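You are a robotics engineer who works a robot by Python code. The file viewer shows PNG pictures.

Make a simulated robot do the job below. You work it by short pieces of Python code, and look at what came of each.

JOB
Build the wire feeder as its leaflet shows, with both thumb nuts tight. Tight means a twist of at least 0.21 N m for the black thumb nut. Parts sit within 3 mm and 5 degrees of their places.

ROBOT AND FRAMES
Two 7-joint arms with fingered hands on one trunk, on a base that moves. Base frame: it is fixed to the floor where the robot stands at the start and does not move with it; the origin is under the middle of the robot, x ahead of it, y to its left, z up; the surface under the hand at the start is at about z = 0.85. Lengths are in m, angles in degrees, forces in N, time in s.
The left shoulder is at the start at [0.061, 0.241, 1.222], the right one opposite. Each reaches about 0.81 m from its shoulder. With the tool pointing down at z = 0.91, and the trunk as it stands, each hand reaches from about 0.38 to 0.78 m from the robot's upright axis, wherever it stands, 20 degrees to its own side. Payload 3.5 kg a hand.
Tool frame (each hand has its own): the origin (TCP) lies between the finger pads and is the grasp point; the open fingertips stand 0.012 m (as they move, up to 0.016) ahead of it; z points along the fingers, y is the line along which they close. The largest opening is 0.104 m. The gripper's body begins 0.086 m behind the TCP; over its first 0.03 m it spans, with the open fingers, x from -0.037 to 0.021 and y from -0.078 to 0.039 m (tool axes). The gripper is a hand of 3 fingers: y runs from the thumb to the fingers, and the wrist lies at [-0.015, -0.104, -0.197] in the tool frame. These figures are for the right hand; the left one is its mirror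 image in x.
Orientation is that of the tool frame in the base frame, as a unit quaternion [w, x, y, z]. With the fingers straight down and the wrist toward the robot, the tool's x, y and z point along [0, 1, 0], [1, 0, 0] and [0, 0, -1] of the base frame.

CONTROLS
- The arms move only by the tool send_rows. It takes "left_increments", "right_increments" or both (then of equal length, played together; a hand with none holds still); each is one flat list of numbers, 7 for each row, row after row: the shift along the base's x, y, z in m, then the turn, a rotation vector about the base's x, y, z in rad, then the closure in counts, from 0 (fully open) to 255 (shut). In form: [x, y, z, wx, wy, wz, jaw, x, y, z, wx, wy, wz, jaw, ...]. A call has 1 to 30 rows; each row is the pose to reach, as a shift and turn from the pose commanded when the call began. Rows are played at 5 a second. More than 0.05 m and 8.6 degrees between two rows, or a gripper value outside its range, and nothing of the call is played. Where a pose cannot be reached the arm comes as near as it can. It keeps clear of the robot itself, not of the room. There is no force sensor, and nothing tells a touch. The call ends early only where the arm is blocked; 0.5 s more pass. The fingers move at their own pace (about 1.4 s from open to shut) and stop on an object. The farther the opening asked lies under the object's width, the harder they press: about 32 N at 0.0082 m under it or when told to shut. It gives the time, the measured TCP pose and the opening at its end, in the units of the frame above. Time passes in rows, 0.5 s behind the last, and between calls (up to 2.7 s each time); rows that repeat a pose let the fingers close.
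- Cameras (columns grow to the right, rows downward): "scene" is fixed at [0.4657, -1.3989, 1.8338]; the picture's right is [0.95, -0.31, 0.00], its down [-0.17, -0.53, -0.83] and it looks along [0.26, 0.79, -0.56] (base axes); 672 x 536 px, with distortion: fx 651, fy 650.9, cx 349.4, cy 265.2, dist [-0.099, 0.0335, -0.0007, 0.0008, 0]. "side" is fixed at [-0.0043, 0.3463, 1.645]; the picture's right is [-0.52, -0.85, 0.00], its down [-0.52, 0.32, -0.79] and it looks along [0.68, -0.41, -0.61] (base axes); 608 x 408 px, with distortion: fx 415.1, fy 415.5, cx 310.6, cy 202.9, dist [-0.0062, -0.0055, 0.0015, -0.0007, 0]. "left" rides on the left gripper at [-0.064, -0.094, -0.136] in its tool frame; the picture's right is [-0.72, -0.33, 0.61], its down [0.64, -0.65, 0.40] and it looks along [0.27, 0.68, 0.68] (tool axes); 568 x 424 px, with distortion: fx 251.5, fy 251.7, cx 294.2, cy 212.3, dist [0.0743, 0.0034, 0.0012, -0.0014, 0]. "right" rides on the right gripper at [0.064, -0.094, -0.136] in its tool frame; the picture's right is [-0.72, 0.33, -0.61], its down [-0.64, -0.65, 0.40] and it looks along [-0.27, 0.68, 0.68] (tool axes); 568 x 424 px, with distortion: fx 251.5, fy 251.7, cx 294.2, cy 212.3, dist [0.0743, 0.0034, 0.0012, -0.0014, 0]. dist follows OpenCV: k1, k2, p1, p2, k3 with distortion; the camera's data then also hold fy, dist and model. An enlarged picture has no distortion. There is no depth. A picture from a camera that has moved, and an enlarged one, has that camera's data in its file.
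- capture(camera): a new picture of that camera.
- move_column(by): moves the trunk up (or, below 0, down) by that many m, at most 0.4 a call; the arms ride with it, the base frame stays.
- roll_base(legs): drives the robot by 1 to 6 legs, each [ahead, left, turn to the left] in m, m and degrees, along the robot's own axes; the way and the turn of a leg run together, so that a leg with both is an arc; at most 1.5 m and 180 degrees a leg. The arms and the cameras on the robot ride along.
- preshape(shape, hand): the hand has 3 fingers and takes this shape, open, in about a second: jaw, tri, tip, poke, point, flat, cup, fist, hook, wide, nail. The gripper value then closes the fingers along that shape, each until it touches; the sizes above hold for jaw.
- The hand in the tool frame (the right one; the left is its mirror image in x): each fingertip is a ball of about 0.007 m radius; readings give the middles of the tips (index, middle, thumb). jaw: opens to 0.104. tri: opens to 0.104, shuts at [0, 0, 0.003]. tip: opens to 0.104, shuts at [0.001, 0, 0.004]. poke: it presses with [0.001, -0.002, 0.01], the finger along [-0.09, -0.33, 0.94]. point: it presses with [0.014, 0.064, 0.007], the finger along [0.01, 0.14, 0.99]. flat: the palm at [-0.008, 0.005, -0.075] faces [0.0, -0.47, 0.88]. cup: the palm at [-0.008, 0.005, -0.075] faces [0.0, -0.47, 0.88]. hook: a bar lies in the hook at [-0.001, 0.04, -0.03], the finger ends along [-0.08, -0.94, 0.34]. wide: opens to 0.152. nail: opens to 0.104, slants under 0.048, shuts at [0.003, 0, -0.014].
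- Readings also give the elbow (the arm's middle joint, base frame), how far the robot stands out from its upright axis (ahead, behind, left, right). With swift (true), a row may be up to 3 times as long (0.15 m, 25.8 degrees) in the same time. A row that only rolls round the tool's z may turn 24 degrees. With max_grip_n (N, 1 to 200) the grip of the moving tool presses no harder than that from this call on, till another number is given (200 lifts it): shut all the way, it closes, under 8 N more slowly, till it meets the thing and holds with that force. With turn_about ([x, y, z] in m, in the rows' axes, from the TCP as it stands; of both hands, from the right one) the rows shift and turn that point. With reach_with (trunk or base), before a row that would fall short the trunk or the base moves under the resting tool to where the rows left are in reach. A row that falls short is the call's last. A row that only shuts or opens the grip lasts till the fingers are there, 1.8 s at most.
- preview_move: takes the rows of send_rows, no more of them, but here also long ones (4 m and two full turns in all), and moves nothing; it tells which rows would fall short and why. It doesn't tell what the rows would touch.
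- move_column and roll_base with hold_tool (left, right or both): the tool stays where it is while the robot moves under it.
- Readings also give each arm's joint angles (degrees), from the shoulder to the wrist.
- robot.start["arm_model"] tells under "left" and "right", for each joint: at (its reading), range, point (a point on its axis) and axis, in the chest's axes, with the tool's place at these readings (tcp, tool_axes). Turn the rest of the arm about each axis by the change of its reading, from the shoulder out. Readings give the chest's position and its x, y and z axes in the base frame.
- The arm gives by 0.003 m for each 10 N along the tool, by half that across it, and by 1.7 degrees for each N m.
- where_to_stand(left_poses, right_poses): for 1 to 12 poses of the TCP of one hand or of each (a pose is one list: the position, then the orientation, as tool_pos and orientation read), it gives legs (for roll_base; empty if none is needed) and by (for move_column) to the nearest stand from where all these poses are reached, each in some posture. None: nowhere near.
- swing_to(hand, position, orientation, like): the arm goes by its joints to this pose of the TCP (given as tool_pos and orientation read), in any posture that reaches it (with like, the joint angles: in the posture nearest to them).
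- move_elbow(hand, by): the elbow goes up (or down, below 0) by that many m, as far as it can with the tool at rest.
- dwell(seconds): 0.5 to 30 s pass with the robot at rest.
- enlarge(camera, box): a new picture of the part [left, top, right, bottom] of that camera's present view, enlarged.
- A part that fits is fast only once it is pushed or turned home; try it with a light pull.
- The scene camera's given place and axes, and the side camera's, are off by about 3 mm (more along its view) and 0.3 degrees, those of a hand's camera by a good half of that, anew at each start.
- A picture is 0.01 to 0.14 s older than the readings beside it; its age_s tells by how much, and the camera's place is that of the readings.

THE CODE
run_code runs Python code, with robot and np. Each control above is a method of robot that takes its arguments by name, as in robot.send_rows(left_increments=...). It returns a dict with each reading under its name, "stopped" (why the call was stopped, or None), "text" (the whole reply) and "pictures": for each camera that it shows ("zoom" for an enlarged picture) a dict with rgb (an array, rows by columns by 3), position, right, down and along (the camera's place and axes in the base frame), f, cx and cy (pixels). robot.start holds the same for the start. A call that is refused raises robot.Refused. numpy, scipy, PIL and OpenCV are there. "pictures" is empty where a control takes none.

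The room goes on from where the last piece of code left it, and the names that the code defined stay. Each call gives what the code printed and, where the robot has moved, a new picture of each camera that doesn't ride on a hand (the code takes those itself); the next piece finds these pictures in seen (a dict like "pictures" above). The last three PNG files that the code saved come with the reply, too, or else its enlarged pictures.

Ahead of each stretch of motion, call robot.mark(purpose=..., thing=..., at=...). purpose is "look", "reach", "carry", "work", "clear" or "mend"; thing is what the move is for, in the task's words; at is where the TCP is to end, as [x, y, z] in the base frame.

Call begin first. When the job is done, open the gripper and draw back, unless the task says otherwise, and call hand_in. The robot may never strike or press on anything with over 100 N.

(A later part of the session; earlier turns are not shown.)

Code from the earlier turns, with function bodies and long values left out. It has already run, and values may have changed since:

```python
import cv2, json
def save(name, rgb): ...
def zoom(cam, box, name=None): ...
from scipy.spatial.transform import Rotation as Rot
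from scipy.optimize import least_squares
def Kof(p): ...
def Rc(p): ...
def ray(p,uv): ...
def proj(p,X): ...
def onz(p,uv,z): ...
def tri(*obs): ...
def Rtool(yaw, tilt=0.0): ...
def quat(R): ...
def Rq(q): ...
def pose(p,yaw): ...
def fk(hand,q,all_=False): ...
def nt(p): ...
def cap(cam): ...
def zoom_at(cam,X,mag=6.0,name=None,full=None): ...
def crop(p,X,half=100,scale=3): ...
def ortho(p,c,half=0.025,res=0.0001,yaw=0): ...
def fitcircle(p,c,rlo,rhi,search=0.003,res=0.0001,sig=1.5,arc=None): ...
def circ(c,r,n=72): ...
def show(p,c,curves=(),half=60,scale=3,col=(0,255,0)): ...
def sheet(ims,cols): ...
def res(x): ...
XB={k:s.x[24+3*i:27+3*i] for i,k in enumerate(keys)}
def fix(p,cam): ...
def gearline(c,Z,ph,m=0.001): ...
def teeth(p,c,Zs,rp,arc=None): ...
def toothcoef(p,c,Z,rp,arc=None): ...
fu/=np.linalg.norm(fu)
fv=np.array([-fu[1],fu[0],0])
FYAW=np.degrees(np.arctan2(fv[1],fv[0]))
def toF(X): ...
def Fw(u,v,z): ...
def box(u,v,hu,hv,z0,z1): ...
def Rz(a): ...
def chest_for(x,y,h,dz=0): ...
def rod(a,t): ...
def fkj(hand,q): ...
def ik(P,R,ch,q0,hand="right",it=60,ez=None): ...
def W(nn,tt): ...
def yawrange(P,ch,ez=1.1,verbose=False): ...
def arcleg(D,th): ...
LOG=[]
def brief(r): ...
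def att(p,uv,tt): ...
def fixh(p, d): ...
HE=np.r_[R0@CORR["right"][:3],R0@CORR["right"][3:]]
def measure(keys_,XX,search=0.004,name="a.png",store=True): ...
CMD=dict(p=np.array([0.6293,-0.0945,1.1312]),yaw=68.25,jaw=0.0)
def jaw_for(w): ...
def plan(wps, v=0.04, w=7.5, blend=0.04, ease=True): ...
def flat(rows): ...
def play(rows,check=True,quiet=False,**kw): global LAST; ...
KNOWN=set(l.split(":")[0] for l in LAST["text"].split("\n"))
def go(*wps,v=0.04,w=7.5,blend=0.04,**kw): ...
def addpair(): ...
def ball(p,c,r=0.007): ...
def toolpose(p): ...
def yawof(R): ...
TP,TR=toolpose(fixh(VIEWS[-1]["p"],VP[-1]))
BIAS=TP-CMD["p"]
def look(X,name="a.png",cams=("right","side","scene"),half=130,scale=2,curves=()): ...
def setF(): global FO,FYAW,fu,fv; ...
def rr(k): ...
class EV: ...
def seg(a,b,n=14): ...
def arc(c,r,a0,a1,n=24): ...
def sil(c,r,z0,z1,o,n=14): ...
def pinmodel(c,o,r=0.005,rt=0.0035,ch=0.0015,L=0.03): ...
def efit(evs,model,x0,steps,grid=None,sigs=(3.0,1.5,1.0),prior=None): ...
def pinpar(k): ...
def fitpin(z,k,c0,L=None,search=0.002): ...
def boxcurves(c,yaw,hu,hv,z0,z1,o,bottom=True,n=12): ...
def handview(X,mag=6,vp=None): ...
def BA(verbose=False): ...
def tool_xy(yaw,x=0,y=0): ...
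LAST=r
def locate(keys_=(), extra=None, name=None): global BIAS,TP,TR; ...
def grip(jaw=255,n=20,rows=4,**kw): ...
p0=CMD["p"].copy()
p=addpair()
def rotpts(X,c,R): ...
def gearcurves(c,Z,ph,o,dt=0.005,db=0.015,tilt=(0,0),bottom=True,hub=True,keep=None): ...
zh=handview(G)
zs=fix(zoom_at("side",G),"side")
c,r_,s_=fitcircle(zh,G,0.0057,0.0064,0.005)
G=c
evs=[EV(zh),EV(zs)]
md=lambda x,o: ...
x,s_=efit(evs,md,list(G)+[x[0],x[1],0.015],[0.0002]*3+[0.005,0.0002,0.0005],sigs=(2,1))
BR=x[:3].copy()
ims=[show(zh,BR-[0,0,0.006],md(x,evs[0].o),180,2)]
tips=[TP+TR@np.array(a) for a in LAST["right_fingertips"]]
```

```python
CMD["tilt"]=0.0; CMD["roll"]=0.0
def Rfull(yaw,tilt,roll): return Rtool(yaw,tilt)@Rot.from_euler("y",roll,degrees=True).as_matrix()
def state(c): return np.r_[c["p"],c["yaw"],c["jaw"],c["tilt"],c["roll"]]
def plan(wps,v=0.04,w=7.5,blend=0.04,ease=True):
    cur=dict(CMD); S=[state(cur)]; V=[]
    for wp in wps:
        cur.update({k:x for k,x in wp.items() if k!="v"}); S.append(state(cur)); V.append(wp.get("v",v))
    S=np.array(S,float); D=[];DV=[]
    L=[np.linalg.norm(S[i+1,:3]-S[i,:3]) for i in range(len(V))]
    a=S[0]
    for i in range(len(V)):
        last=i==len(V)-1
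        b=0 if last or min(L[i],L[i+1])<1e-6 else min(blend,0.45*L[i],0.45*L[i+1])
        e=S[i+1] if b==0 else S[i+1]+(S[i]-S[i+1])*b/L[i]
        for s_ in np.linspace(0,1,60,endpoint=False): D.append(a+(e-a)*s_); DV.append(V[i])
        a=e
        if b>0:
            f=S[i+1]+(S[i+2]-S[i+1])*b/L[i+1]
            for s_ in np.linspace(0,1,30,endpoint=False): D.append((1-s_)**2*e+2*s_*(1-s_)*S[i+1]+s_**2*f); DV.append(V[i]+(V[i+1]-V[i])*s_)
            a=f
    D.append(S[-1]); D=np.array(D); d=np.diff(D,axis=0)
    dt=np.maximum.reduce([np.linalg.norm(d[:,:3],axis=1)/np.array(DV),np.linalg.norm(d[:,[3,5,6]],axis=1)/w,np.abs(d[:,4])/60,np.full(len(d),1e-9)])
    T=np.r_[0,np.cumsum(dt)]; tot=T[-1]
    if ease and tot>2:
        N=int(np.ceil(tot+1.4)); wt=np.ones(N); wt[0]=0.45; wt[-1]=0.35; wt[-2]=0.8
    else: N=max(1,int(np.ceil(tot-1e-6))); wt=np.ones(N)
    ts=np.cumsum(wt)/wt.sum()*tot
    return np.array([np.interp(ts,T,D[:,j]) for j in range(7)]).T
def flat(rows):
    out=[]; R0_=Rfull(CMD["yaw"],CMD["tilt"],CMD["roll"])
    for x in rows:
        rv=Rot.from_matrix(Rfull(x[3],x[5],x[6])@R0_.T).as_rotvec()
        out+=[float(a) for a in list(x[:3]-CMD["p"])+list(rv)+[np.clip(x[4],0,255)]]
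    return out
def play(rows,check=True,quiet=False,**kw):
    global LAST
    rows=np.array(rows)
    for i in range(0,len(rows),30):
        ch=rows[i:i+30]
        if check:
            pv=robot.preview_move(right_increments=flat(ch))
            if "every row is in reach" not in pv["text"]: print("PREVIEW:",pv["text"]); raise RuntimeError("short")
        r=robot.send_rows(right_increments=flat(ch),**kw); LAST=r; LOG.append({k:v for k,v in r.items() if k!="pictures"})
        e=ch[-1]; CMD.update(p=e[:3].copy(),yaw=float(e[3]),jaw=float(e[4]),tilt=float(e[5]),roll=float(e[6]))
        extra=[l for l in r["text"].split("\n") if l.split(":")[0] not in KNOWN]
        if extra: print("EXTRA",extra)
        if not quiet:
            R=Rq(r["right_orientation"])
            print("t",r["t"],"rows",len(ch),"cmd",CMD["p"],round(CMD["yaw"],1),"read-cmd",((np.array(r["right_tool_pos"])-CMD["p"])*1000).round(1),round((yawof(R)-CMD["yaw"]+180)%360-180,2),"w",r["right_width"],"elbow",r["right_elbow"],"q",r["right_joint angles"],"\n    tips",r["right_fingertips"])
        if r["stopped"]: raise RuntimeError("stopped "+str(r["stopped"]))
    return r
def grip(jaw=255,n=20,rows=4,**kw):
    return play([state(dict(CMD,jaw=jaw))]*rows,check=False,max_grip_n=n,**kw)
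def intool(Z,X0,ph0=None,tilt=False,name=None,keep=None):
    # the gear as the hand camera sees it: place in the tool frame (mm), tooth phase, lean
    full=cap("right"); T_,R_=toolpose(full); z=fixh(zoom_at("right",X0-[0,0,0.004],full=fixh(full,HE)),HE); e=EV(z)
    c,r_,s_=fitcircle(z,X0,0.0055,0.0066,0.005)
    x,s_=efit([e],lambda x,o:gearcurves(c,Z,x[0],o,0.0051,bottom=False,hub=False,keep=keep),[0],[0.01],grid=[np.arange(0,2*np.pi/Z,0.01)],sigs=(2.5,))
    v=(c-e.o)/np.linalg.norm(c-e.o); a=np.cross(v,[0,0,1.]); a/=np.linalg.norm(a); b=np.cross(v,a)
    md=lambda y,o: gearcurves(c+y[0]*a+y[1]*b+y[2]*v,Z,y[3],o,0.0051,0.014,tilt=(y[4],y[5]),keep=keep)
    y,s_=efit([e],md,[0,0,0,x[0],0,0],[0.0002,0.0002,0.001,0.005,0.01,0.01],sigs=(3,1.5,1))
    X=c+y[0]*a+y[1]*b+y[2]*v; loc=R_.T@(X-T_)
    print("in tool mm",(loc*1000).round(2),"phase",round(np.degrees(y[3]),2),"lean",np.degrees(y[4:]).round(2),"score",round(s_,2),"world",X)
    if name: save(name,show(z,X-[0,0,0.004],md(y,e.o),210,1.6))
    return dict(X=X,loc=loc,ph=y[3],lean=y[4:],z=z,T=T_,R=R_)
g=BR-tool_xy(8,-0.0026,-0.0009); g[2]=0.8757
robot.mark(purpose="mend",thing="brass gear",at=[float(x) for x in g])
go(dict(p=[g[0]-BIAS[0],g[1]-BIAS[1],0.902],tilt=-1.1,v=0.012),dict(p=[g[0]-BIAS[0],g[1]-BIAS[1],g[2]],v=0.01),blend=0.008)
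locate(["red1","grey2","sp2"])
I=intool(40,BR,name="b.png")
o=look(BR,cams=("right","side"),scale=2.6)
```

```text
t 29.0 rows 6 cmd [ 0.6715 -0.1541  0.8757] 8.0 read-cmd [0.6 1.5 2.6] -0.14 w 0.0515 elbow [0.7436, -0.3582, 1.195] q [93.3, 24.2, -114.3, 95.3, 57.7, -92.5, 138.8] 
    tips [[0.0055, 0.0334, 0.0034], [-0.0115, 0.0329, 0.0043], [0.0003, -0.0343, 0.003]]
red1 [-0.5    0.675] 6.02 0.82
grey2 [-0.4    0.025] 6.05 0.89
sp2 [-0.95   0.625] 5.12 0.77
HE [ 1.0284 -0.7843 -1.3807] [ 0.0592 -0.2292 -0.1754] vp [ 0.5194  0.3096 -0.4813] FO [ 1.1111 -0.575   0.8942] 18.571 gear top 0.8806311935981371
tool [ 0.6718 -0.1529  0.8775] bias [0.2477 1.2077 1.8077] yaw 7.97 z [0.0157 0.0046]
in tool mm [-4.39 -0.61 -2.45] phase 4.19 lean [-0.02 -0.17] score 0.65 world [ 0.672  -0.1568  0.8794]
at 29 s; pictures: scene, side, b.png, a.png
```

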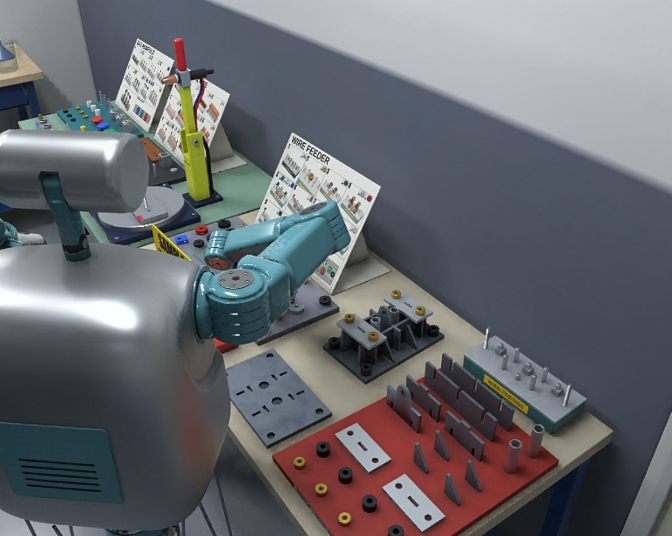

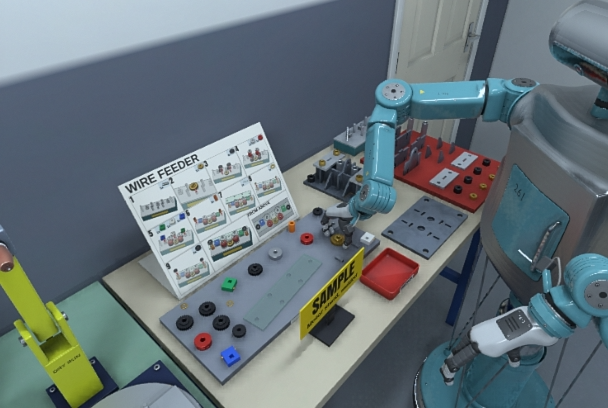

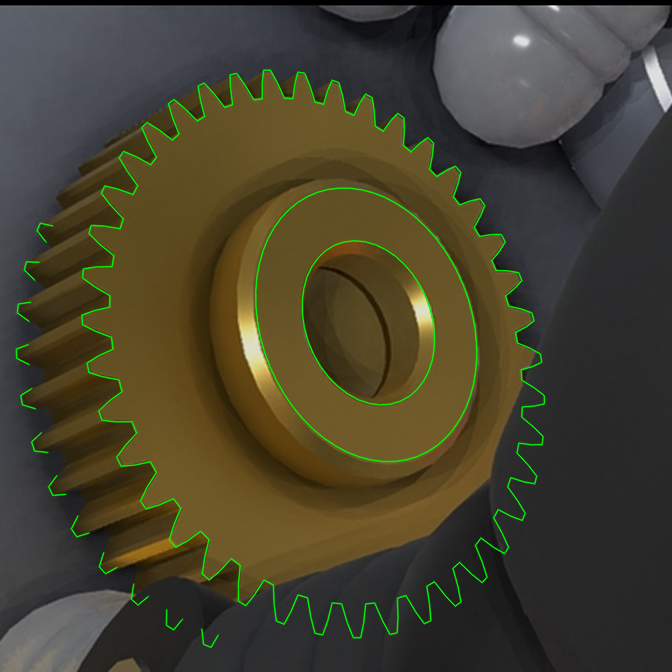

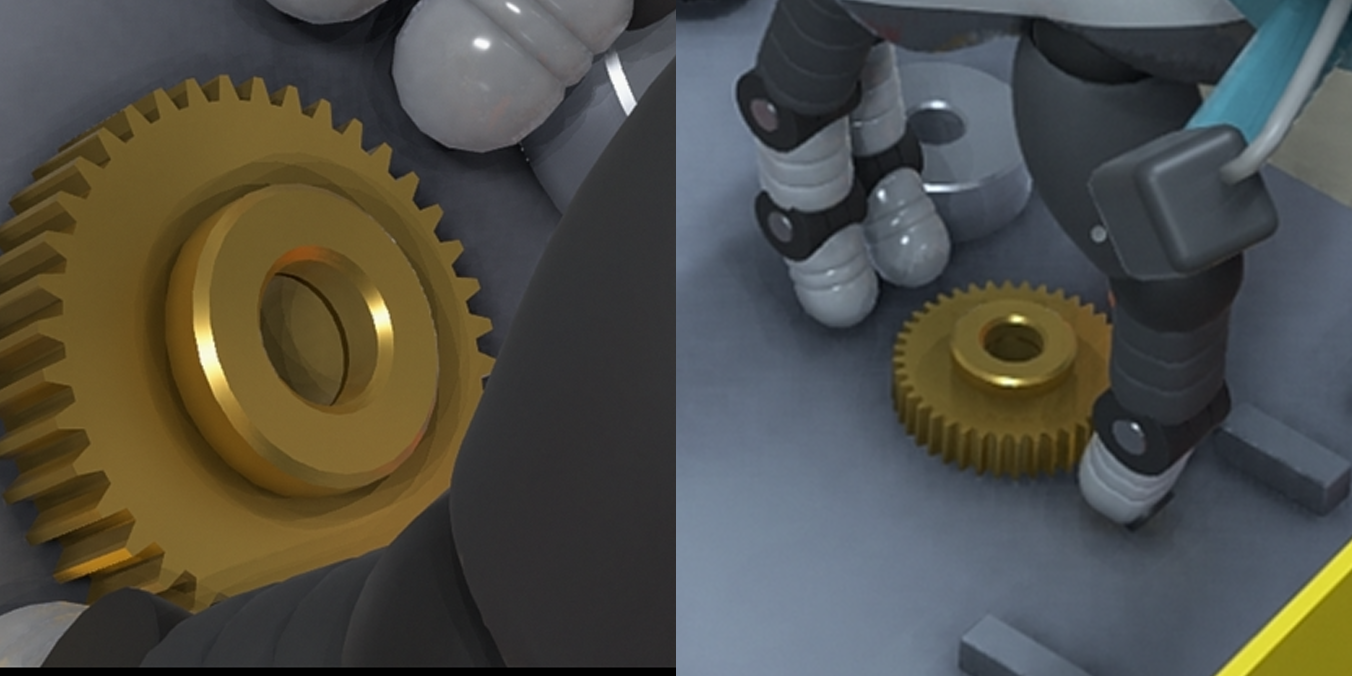

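```python
pp=CMD["p"]+tool_xy(8,-0.0013); pp[2]=0.8768
play([state(dict(CMD,p=pp,jaw=255))]*4,check=False,max_grip_n=6)
I=intool(40,BR,name="b.png")
r=robot.dwell(seconds=0.8); LAST=r; print(r["right_width"],r["right_fingertips"],r["right_tool_pos"])
I=intool(40,BR,name="c.png")
o=look(BR,cams=("right","side"),scale=2.6)
```

```text
t 30.2 rows 4 cmd [ 0.6717 -0.1554  0.8768] 8.0 read-cmd [-0.   1.3  2.2] -0.05 w 0.0288 elbow [0.7436, -0.3582, 1.195] q [93.3, 24.3, -114.3, 95.7, 57.6, -92.7, 139.0] 
    tips [[0.0056, 0.018, 0.0048], [-0.0112, 0.0203, 0.0047], [-0.0001, -0.0295, 0.0038]]
in tool mm [-2.71 -5.03 -2.33] phase 2.53 lean [-0.  -0.1] score 0.56 world [ 0.6663 -0.1561  0.8809]
0.03 [[0.0058, 0.0174, 0.0037], [-0.0108, 0.0185, 0.004], [-0.0002, -0.0288, 0.0023]] [0.6717, -0.1542, 0.8786]
in tool mm [-3.02 -4.75 -2.4 ] phase 1.91 lean [ 0.09 -0.14] score 0.53 world [ 0.6667 -0.1564  0.8806]
at 31 s; pictures: scene, side, b.png, c.png, a.png
```

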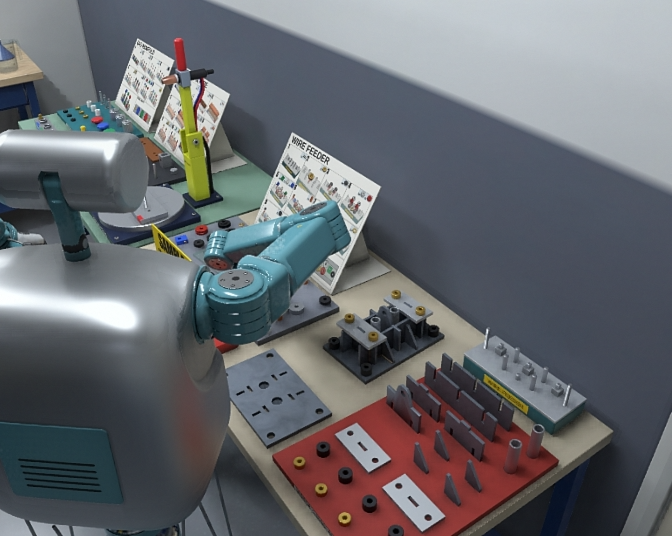

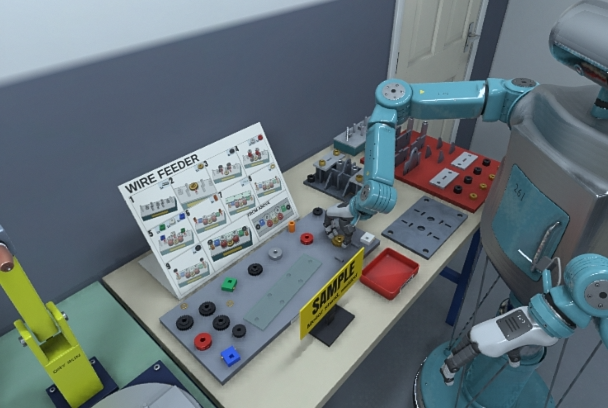

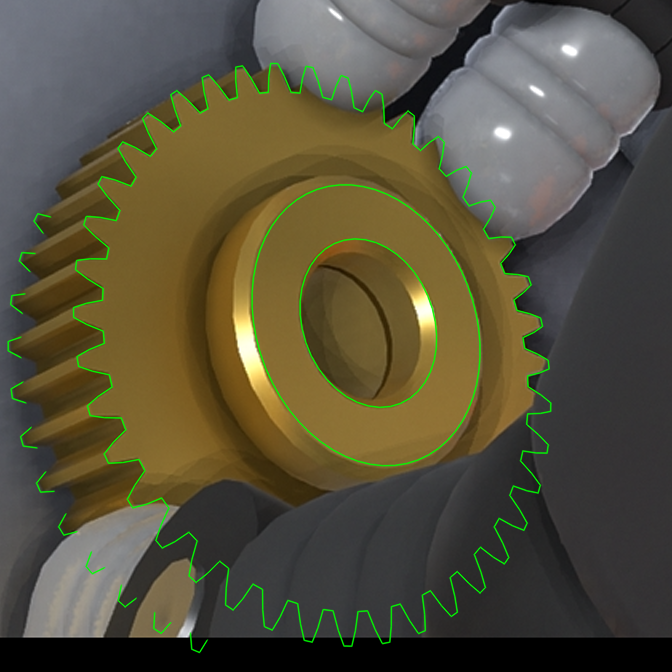

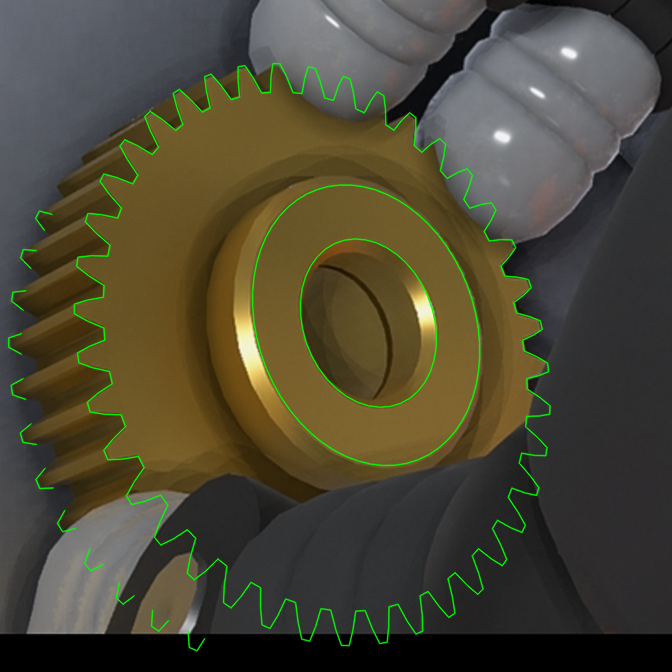

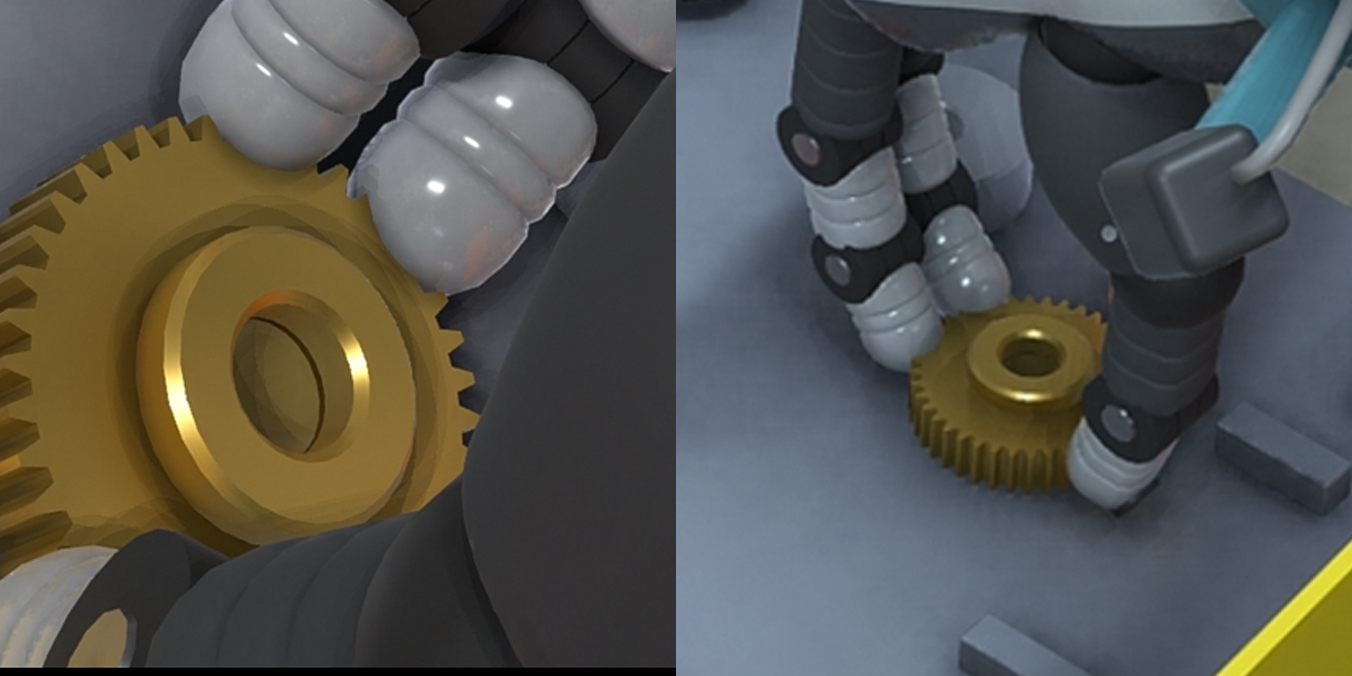

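```python
locate(["red1","grey2","sp2"])
tips=[TP+TR@np.array(a) for a in LAST["right_fingertips"]]
Xg=TP+TR@I["loc"]; print("gear",Xg,"tips",tips)
zh=handview((tips[0]+tips[1])/2-TR@[0,0.004,0]); zs=fix(zoom_at("side",TP),"side")
ztop=Xg[2]-0.0051
cur=[]
for a in tips:
    d=a[2]-ztop; print("ball over rim top mm",round(d*1000,2),"radial",round(np.linalg.norm((a-Xg)[:2])*1000,2))
    cur.append(circ([a[0],a[1],ztop],np.sqrt(0.0073**2-d*d)))
cen=(tips[0]+tips[1])/2-TR@[0,0.004,0]
im=show(zh,cen,[ball(zh,a,0.0073) for a in tips],130,3); im2=show(zh,cen,cur+[circ([Xg[0],Xg[1],ztop],0.01875)],130,3)
save("a.png",np.hstack([im,im2]))
save("b.png",np.hstack([show(zs,Xg,[],75,5),show(zs,Xg,[ball(zs,a,0.0073) for a in tips]+[circ([Xg[0],Xg[1],ztop],0.021)],75,5)]))
```

```text
red1 [0.2  1.45] 6.05 0.82
grey2 [0.125 1.725] 6.12 0.88
sp2 [0.425 1.625] 5.18 0.77
HE [ 1.1621 -0.7557 -1.2131] [ 0.0609 -0.2303 -0.1632] vp [0.5248 0.6977 0.3928] FO [ 1.1112 -0.575   0.8943] 18.563 gear top 0.8806453118960567
tool [ 0.671  -0.1539  0.8781] bias [-0.7071  1.5015  1.3039] yaw 8.03 z [0.0161 0.0049]
gear [ 0.6667 -0.1575  0.8804] tips [array([ 0.6875, -0.1457,  0.8747]), array([ 0.6909, -0.162 ,  0.8744]), array([ 0.6426, -0.1581,  0.8753])]
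ball over rim top mm -0.61 radial 23.94
ball over rim top mm -0.93 radial 24.61
ball over rim top mm 0.01 radial 24.13
at 31 s; pictures: a.png, b.png
```

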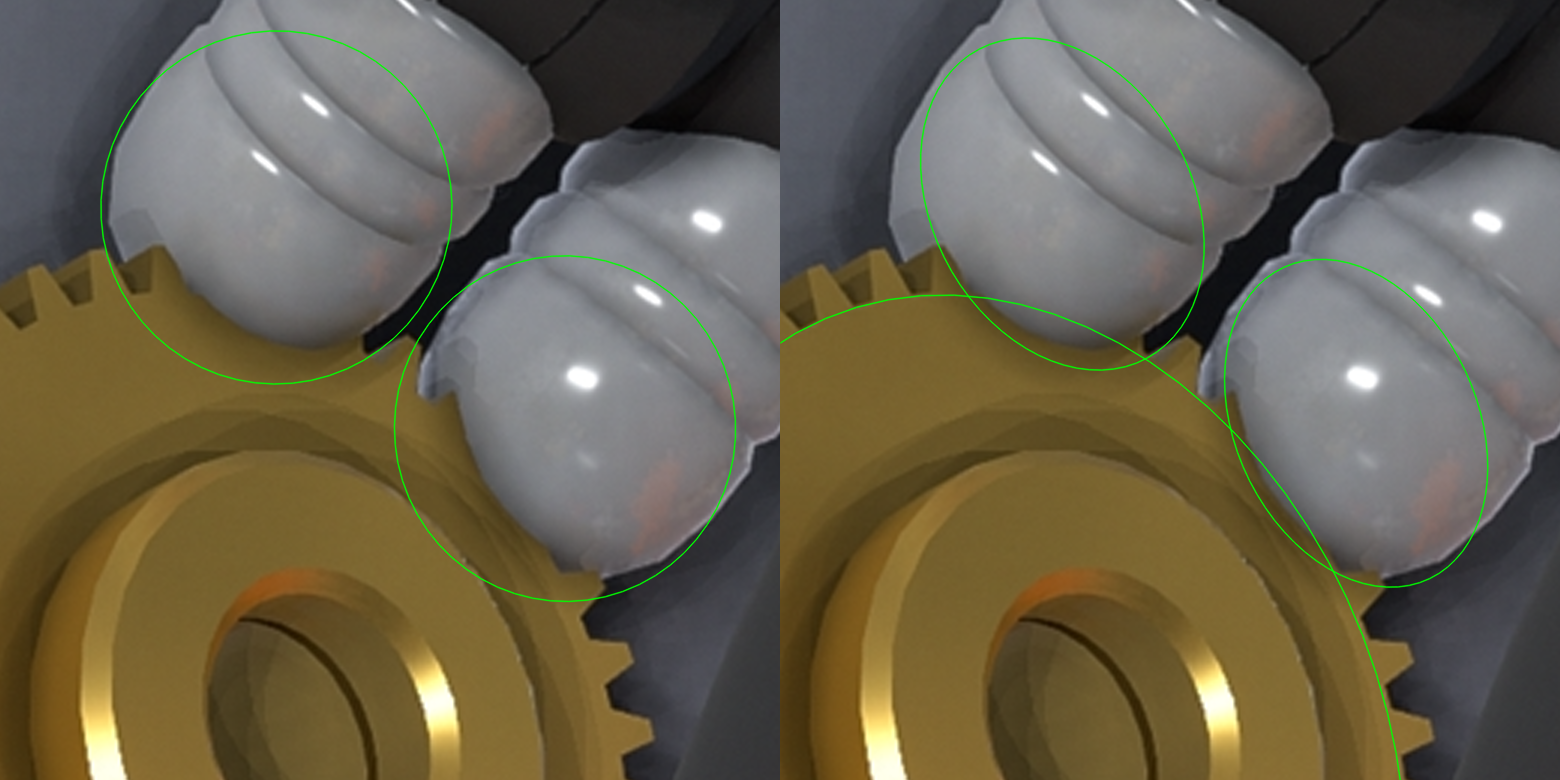

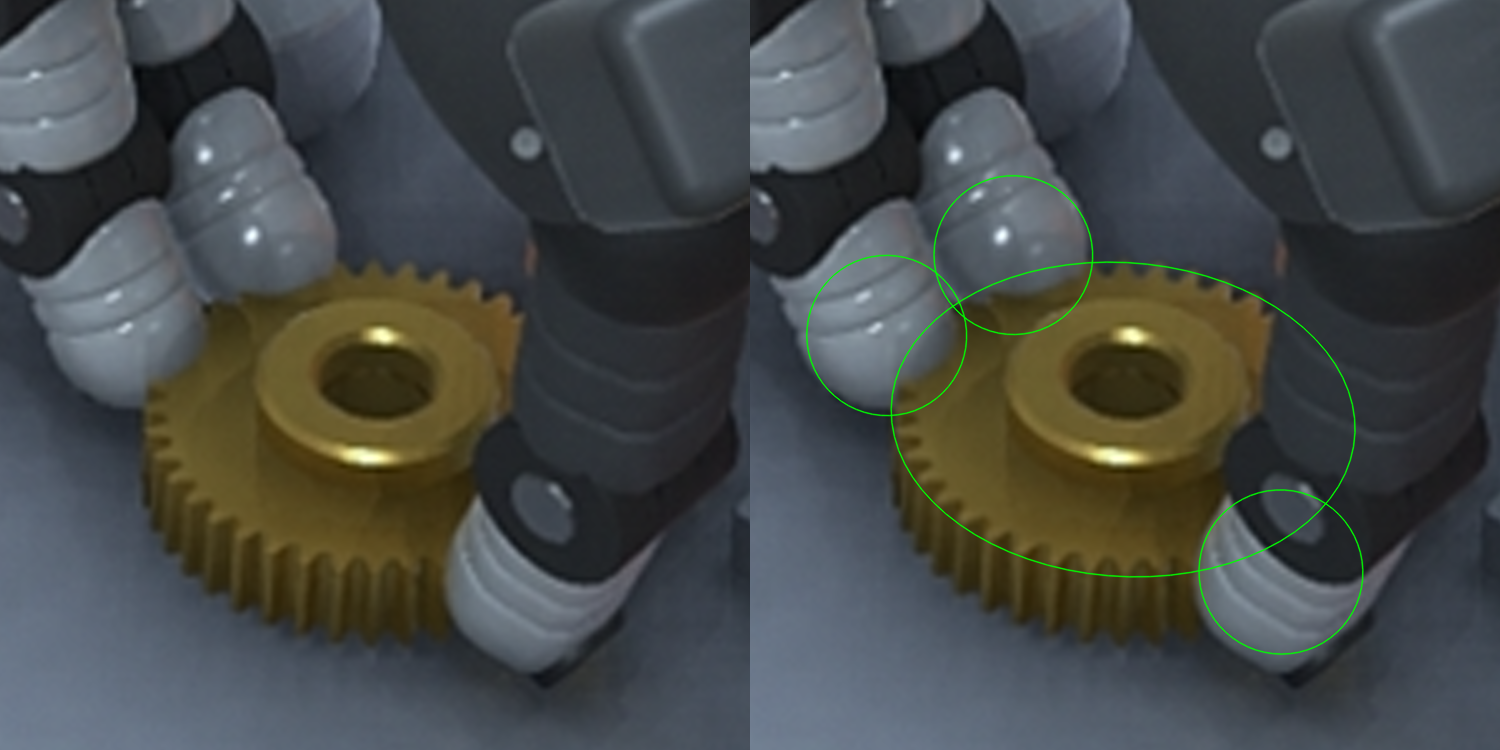

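```python
robot.mark(purpose="carry",thing="brass gear",at=[float(x) for x in Fw(0,-18.15,12)])
p0=CMD["p"].copy()
go(dict(p=p0+[0,0,0.008],v=0.004))
I=intool(40,Xg+[0,0,0.0065],name="b.png")
o=look(Xg+[0,0,0.0065],cams=("right","side"),scale=2.6)
```

```text
t 32.2 rows 4 cmd [ 0.6717 -0.1554  0.8848] 8.0 read-cmd [ 0.9  0.3 -0.3] -0.13 w 0.0296 elbow [0.7472, -0.3618, 1.1987] q [94.8, 24.2, -115.1, 96.4, 58.7, -92.9, 139.3] 
    tips [[0.0058, 0.0174, 0.0037], [-0.0108, 0.0185, 0.004], [-0.0002, -0.0288, 0.0023]]
in tool mm [-3.29 -4.27 -1.88] phase 2.03 lean [ 0.04 -0.39] score 0.52 world [ 0.6677 -0.1589  0.8852]
at 32 s; pictures: scene, side, b.png, a.png
```

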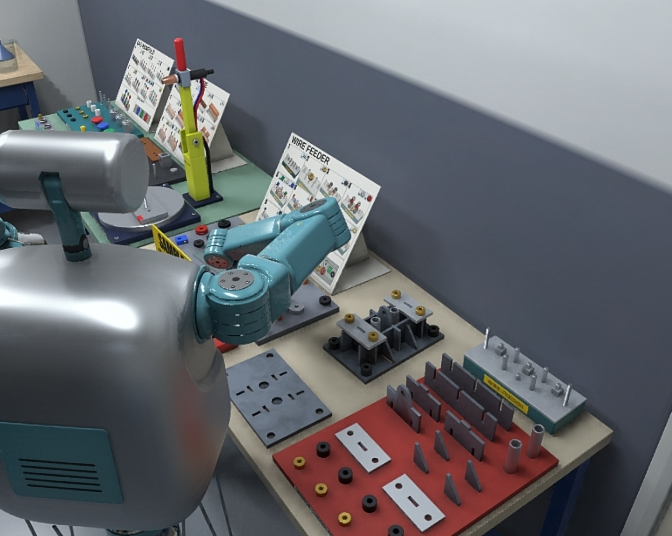

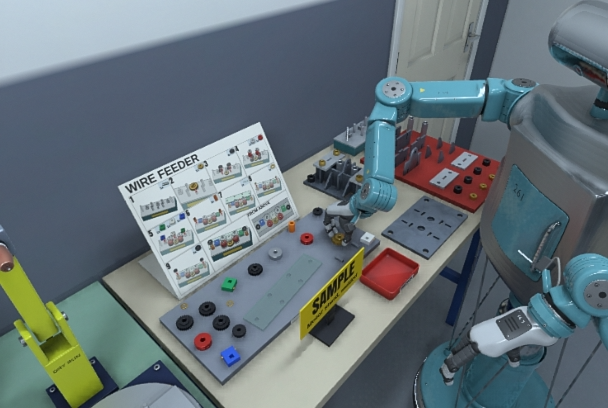

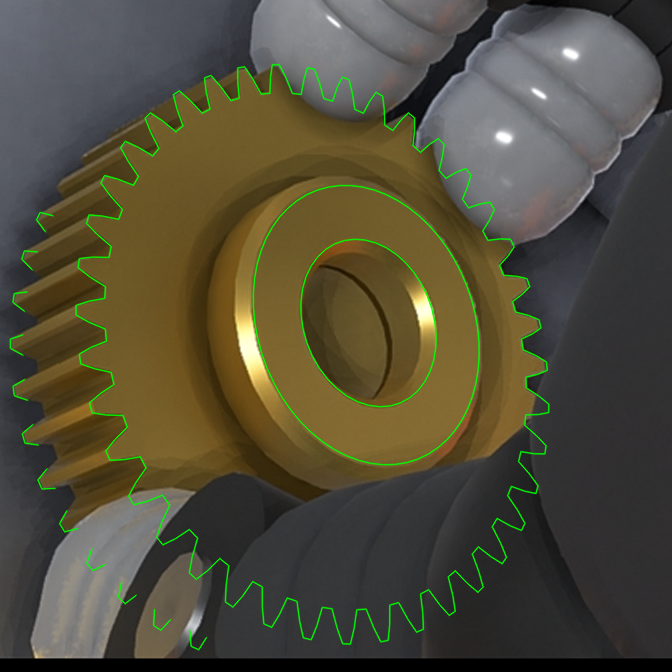

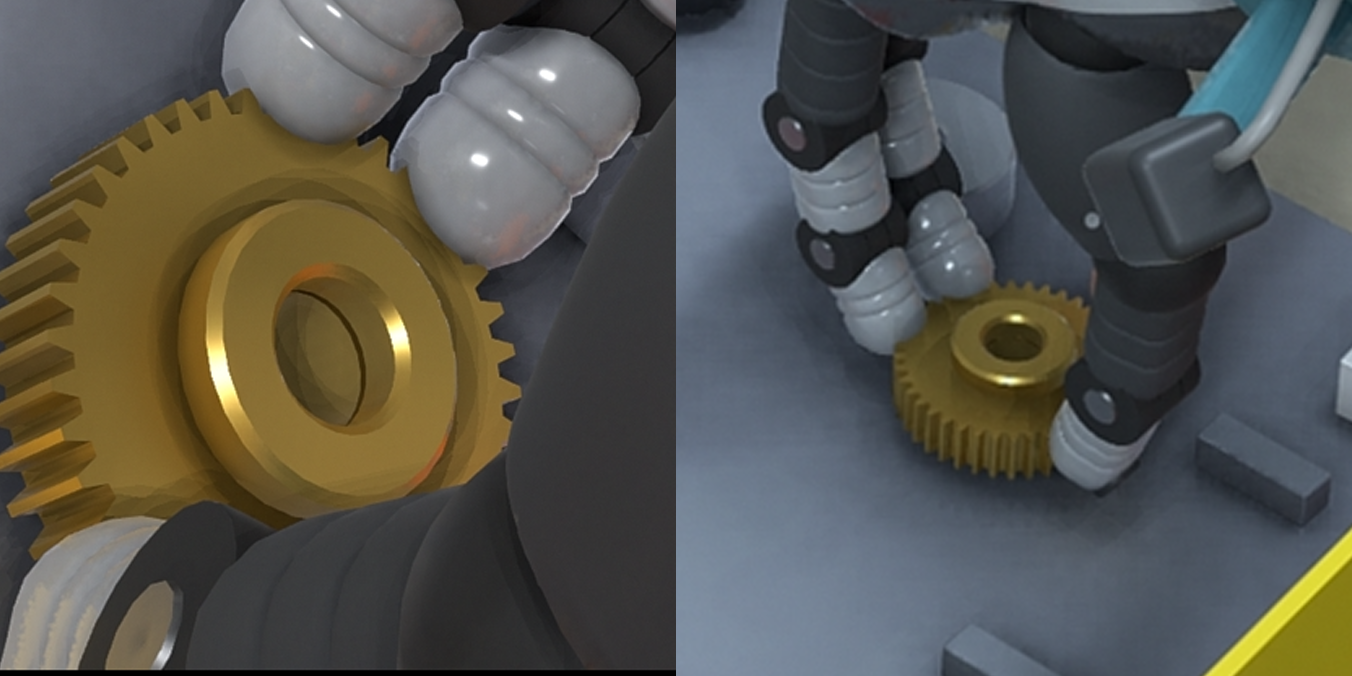

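```python
I0=I
r=robot.dwell(seconds=2.0); LAST=r; print(r["right_width"],r["right_fingertips"],r["right_tool_pos"])
I=intool(40,I0["X"],name="b.png")
def camdir(I): v=I["X"]-I["z"]["position"]; return Rc(I["z"])@v/np.linalg.norm(v)*0.174*1000
print(camdir(I0),camdir(I))
```

```text
0.0296 [[0.0058, 0.0174, 0.0037], [-0.0108, 0.0185, 0.004], [-0.0002, -0.0288, 0.0023]] [0.6727, -0.1551, 0.8845]
in tool mm [-3.27 -4.3  -1.9 ] phase 2.0 lean [ 0.11 -0.39] score 0.52 world [ 0.6678 -0.1588  0.8853]
[ -4.7081  38.7601 169.5717] [ -4.7208  38.767  169.5638]
at 34 s; pictures: scene, side, b.png
```

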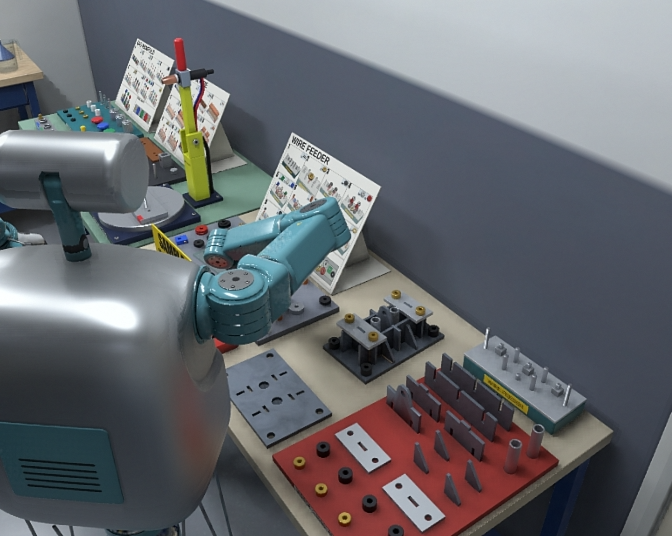

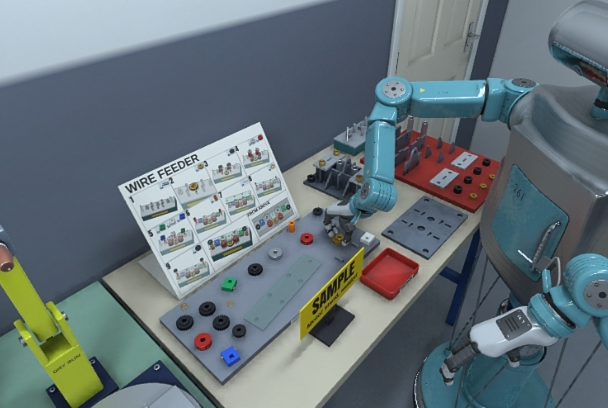

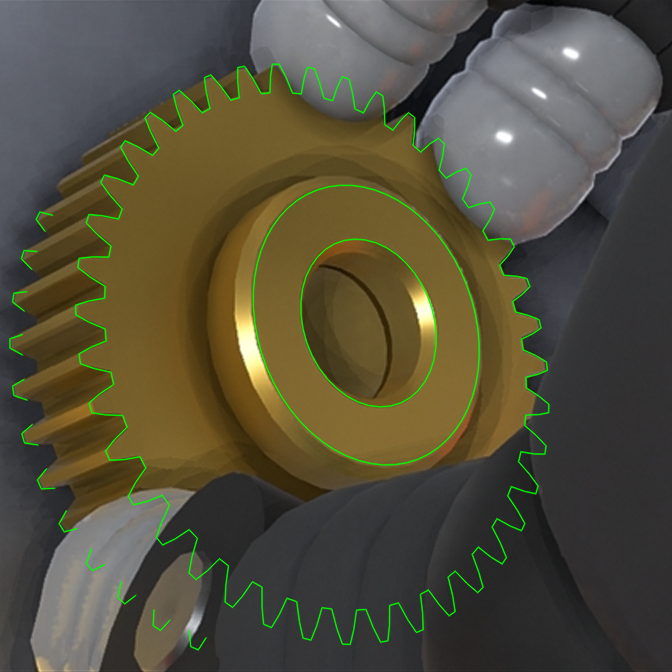

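```python
FM={"studL_top":(-108.1,0,56.9),"studR_top":(108.1,0,56.9),"shBL_top":(-38.05,18.17,39.27),"shBR_top":(38.05,18.17,39.27),"shFL_top":(-38.05,-18.17,39.27),"shFR_top":(38.05,-18.17,39.27),"pin_top":(0,-18.17,14.65)}
for k in FM: print(k,(toF(XB[k])-FM[k]).round(2))
CUR=np.zeros(6)
def posefit(full,obs):
    def res(d):
        q=fixh(full,HE+d); R=Rc(q).T
        return np.concatenate([np.cross(X-q["position"],R@v)/0.00015 for X,v in obs]+[d[:3]/0.0007,d[3:]/np.radians(0.08)])
    s=least_squares(res,np.zeros(6),x_scale=1e-3,loss="soft_l1"); return s.x,s.fun[:-6].reshape(-1,3)
def settool(full):
    global TP,TR,BIAS
    TP,TR=toolpose(fixh(full,CUR)); BIAS=TP-CMD["p"]
    dR=np.degrees(Rot.from_matrix(TR@Rfull(CMD["yaw"],CMD["tilt"],CMD["roll"]).T).as_rotvec())
    print("tool",TP,"bias",(BIAS*1000).round(2),"turn off",dR.round(2))
def handview(X,mag=6): 
    return fixh(zoom_at("right",X,mag,full=fixh(cap("right"),HE+CUR)),HE+CUR)
def flocate(keys_,name="c.png",Ls={}):
    global CUR
    CUR=np.zeros(6); full=cap("right"); obs=[]; ims=[]; used=[]
    for k in keys_:
        X=XB[k]; u,v=proj(fixh(full,HE),X)
        if not(12<u<556 and 12<v<412): print(k,"out of view"); continue
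        z=handview(X-[0,0,0.006]); c,s_,cv=fitpin(z,k,X,L=Ls.get(k),search=0.0024)
        v=c-z["position"]; obs.append((X,Rc(z)@v/np.linalg.norm(v))); used.append((k,((c-X)[:2]*1000).round(1),round(s_,2))); ims.append(show(z,c,cv,100,1.2))
    CUR,rs=posefit(full,obs); print(used,"res",(np.linalg.norm(rs,axis=1)*0.15).round(2)); settool(full)
    if name: save(name,sheet(ims,len(ims)))
def tcp_for(Xw,loc,yaw,tilt=None,roll=None):
    return np.array(Xw)-Rfull(yaw,CMD["tilt"] if tilt is None else tilt,CMD["roll"] if roll is None else roll)@loc
loc=I["loc"]; yawp=FYAW-58
h=tcp_for(Fw(0,-18.17,34+14.5),loc,yawp)-[0.0005,0,0]
p0=CMD["p"].copy()
go(dict(p=p0+[0,0,0.04],v=0.015),dict(p=[p0[0]+0.02,p0[1]-0.02,1.0],yaw=6,v=0.03),dict(p=[h[0],h[1],1.0],yaw=yawp,v=0.035),dict(p=h,v=0.02),blend=0.045)
flocate(["studL_top","shBL_top","shFL_top"])
Xh=TP+TR@loc
o=look(Xh-[0,0,0.012],cams=("right","scene"),scale=2.6)
```

```text
studL_top [-0.08 -0.   -0.  ]
studR_top [ 0.08 -0.    0.01]
shBL_top [-0.06  0.06  0.02]
shBR_top [ 0.03 -0.09  0.01]
shFL_top [ 0.02 -0.07  0.  ]
shFR_top [-0.15 -0.22  0.  ]
pin_top [ 0.03 -0.03  0.01]
t 39.9 rows 26 cmd [ 1.0989 -0.581   0.941 ] -39.4 read-cmd [0.2 0.2 1.5] 0.11 w 0.0 elbow [0.8188, -0.7232, 1.2012] q [114.2, 100.0, -119.9, 83.6, 49.7, -81.4, 99.6] 
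    tips [[0.0062, 0.0034, 0.0035], [-0.0115, 0.0012, 0.0028], [0.0007, -0.0053, 0.003]]
[('studL_top', array([-0.2,  0.9]), np.float64(1.02)), ('shBL_top', array([-0. ,  0.8]), np.float64(0.56)), ('shFL_top', array([-0.1,  0.8]), np.float64(0.61))] res [0.06 0.03 0.02]
tool [ 1.099  -0.5809  0.9419] bias [0.12 0.16 0.87] turn off [-0.25  0.01  0.08]
at 40 s; pictures: scene, side, c.png, a.png
```

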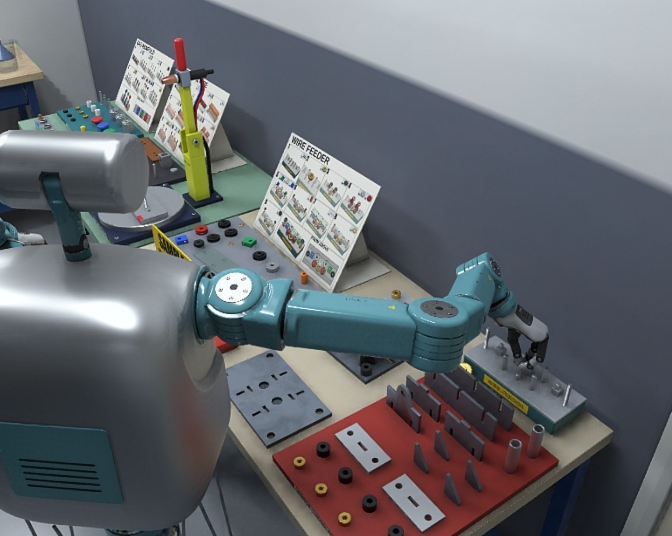

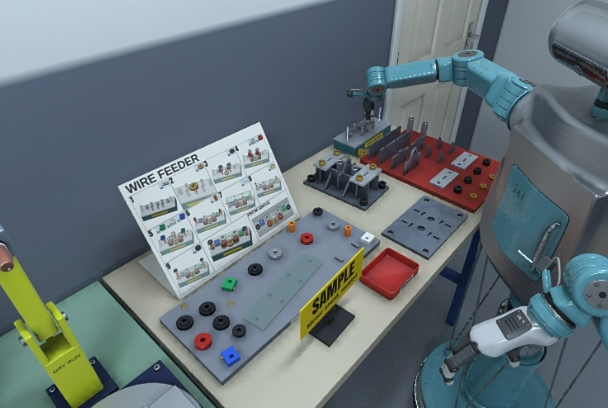

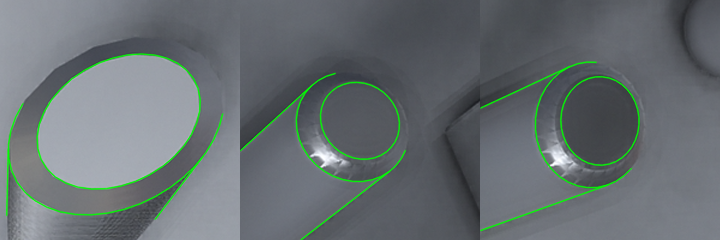

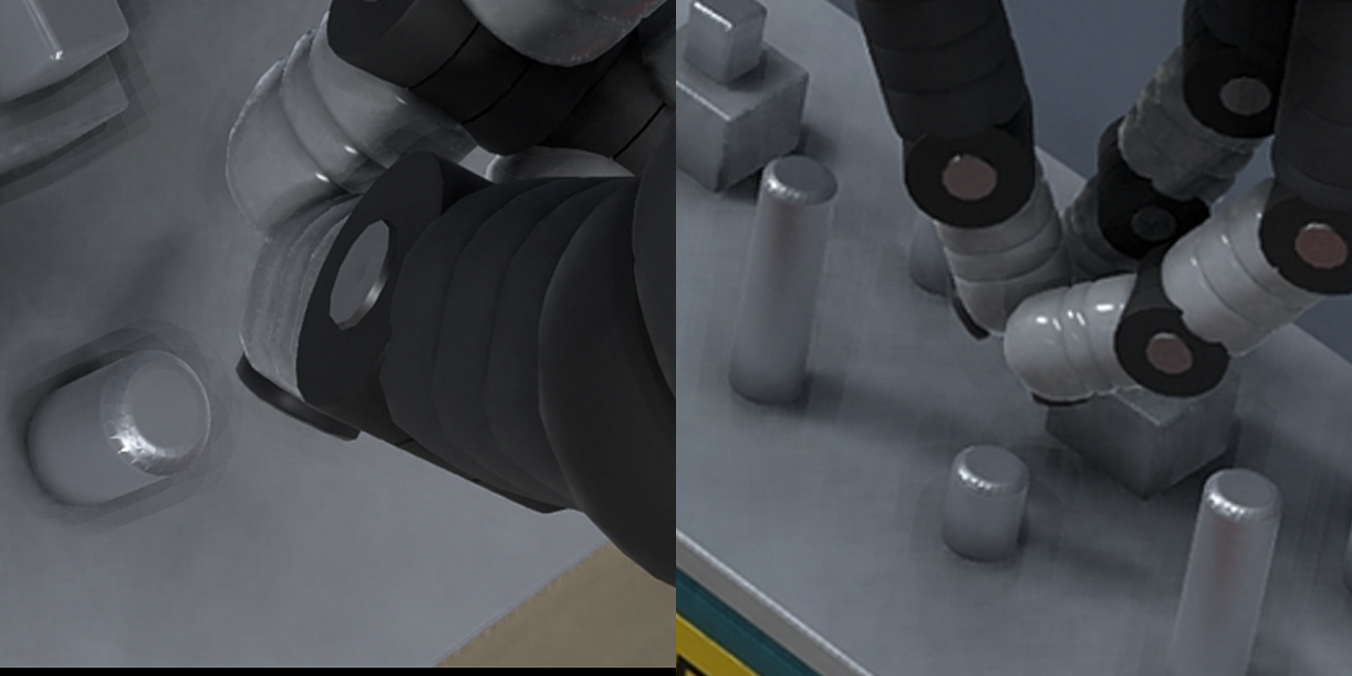

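```python
Zs=fix(zoom("scene",[420,325,532,415],"a.png"),"scene")
Zd=fix(zoom("side",[320,105,420,173],"b.png"),"side")
p=cap("right"); save("c.png",cv2.resize(np.asarray(p["rgb"]),None,fx=1.6,fy=1.6,interpolation=cv2.INTER_CUBIC))
```

```text
at 40 s; pictures: a.png, b.png, c.png
```

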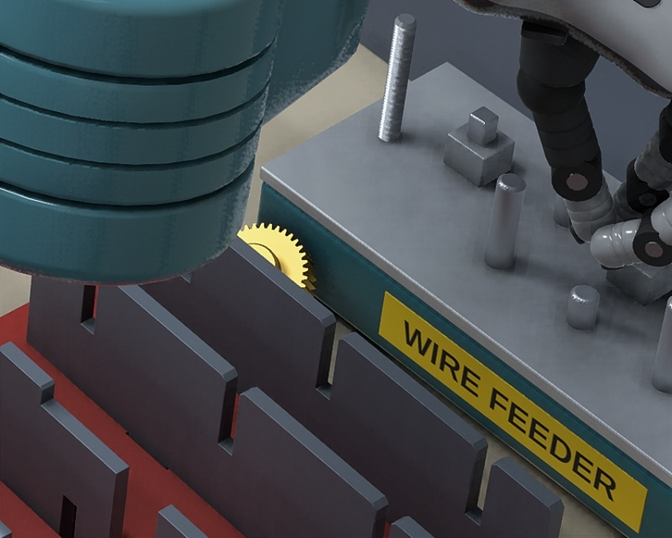

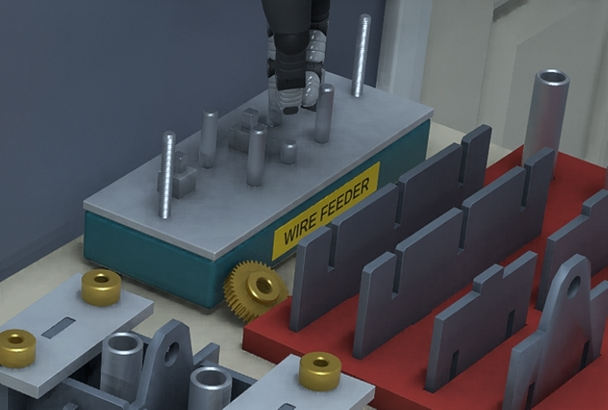

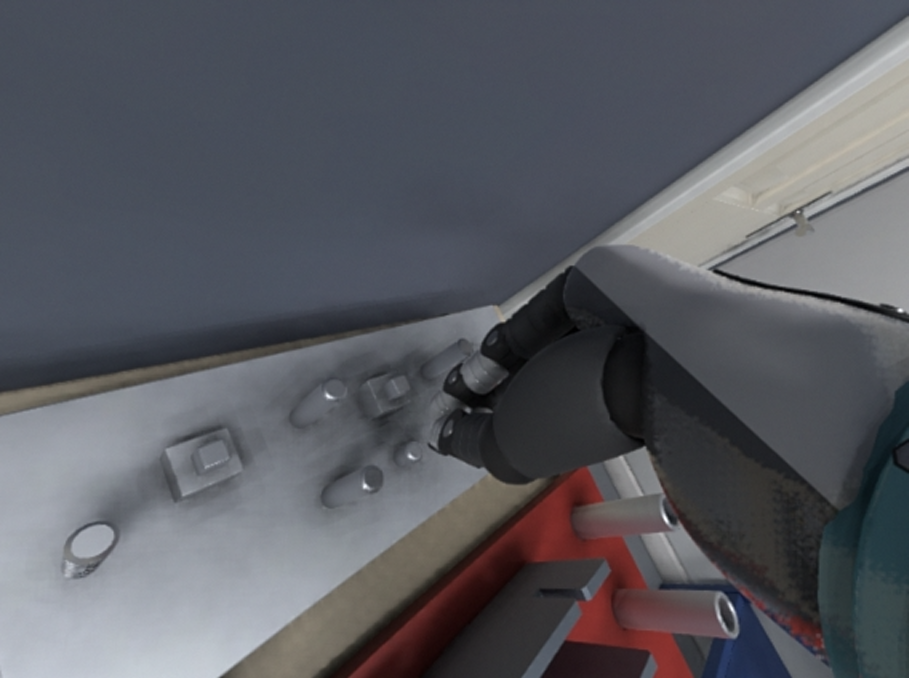

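```python
Xh0,rs=tri((Zs,(252,258)),(Zd,(264,288))); print(Xh0,rs,toF(Xh0))
def gear3(c,Z,ph,o,ax,dt=0.0051,db=0.014,keep=None):
    ax=np.array(ax)/np.linalg.norm(ax); rv=np.cross([0,0,1.],ax); R=Rot.from_rotvec(rv/max(np.linalg.norm(rv),1e-9)*np.arccos(ax[2])).as_matrix()
    ol=R.T@(o-c)+c
    return [rotpts(x,c,R) for x in gearcurves(c,Z,ph,ol,dt,db,keep=keep)]
def axF(el,az): # lean el from upright, toward azimuth az in the feeder frame (0 = +v, 90 = +u)
    return np.sin(np.radians(el))*(np.cos(np.radians(az))*fv+np.sin(np.radians(az))*fu)+np.cos(np.radians(el))*np.array([0,0,1.])
zs=fix(zoom_at("scene",Xh0),"scene"); zd=fix(zoom_at("side",Xh0),"side"); evs=[EV(zs),EV(zd)]
vd=ray(Zd,(264,288))
md=lambda x,o: gear3(x[:3],40,x[3],o,axF(x[4],x[5]))
best=None
for el in (40,50,60):
  for az in (170,185,200):
    for ph in (0,0.08):
        x,s_=efit(evs,md,list(Xh0)+[ph,el,az],[0.001]*3+[0.03,5,5],sigs=(2,))
        if best is None or s_>best[1]: best=(x,s_)
x,s_=efit(evs,md,best[0],[0.0004]*3+[0.02,2,2],sigs=(1.5,1)); print(x,s_,toF(x[:3])); GX=x.copy()
save("a.png",np.hstack([show(zs,x[:3],md(x,evs[0].o),75,5),show(zd,x[:3],md(x,evs[1].o),50,7.5)]))
save("b.png",np.hstack([show(zs,x[:3],[],75,5),show(zd,x[:3],[],50,7.5)]))
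for nm,uv,zz in (("mat corner top",(243,329),0.867),("mat corner bottom",(243,348),0.853),("mat rear edge",(288,296),0.867),("plate1 foot",(296,331),0.867),("feeder foot",(210,311),0.853),("plate2 foot",(360,360),0.867)):
    print(nm,toF(onz(Zd,uv,zz)))
print("plate1 top",toF(tri((Zd,(468,143)),(Zs,(555,512)))[0]))
```

```text
[ 1.0092 -0.4978  0.8735] [0.0025 0.0025] [-105.6798  -72.1324  -20.8044]
[  1.0086  -0.4988   0.872    0.0952  33.2101 185.7328] 0.8969771895896117 [-104.8798  -72.9743  -22.2787]
mat corner top [-145.9334  -87.018   -27.3018]
mat corner bottom [-144.2148  -87.1071  -41.3018]
mat rear edge [-96.9627 -86.0691 -27.3018]
plate1 foot [-127.4495 -112.2272  -27.3018]
feeder foot [-122.2435  -47.5043  -41.3018]
plate2 foot [-130.1077 -158.5369  -27.3018]
plate1 top [  65.1147 -108.2128   18.5379]
at 40 s; pictures: a.png, b.png
```

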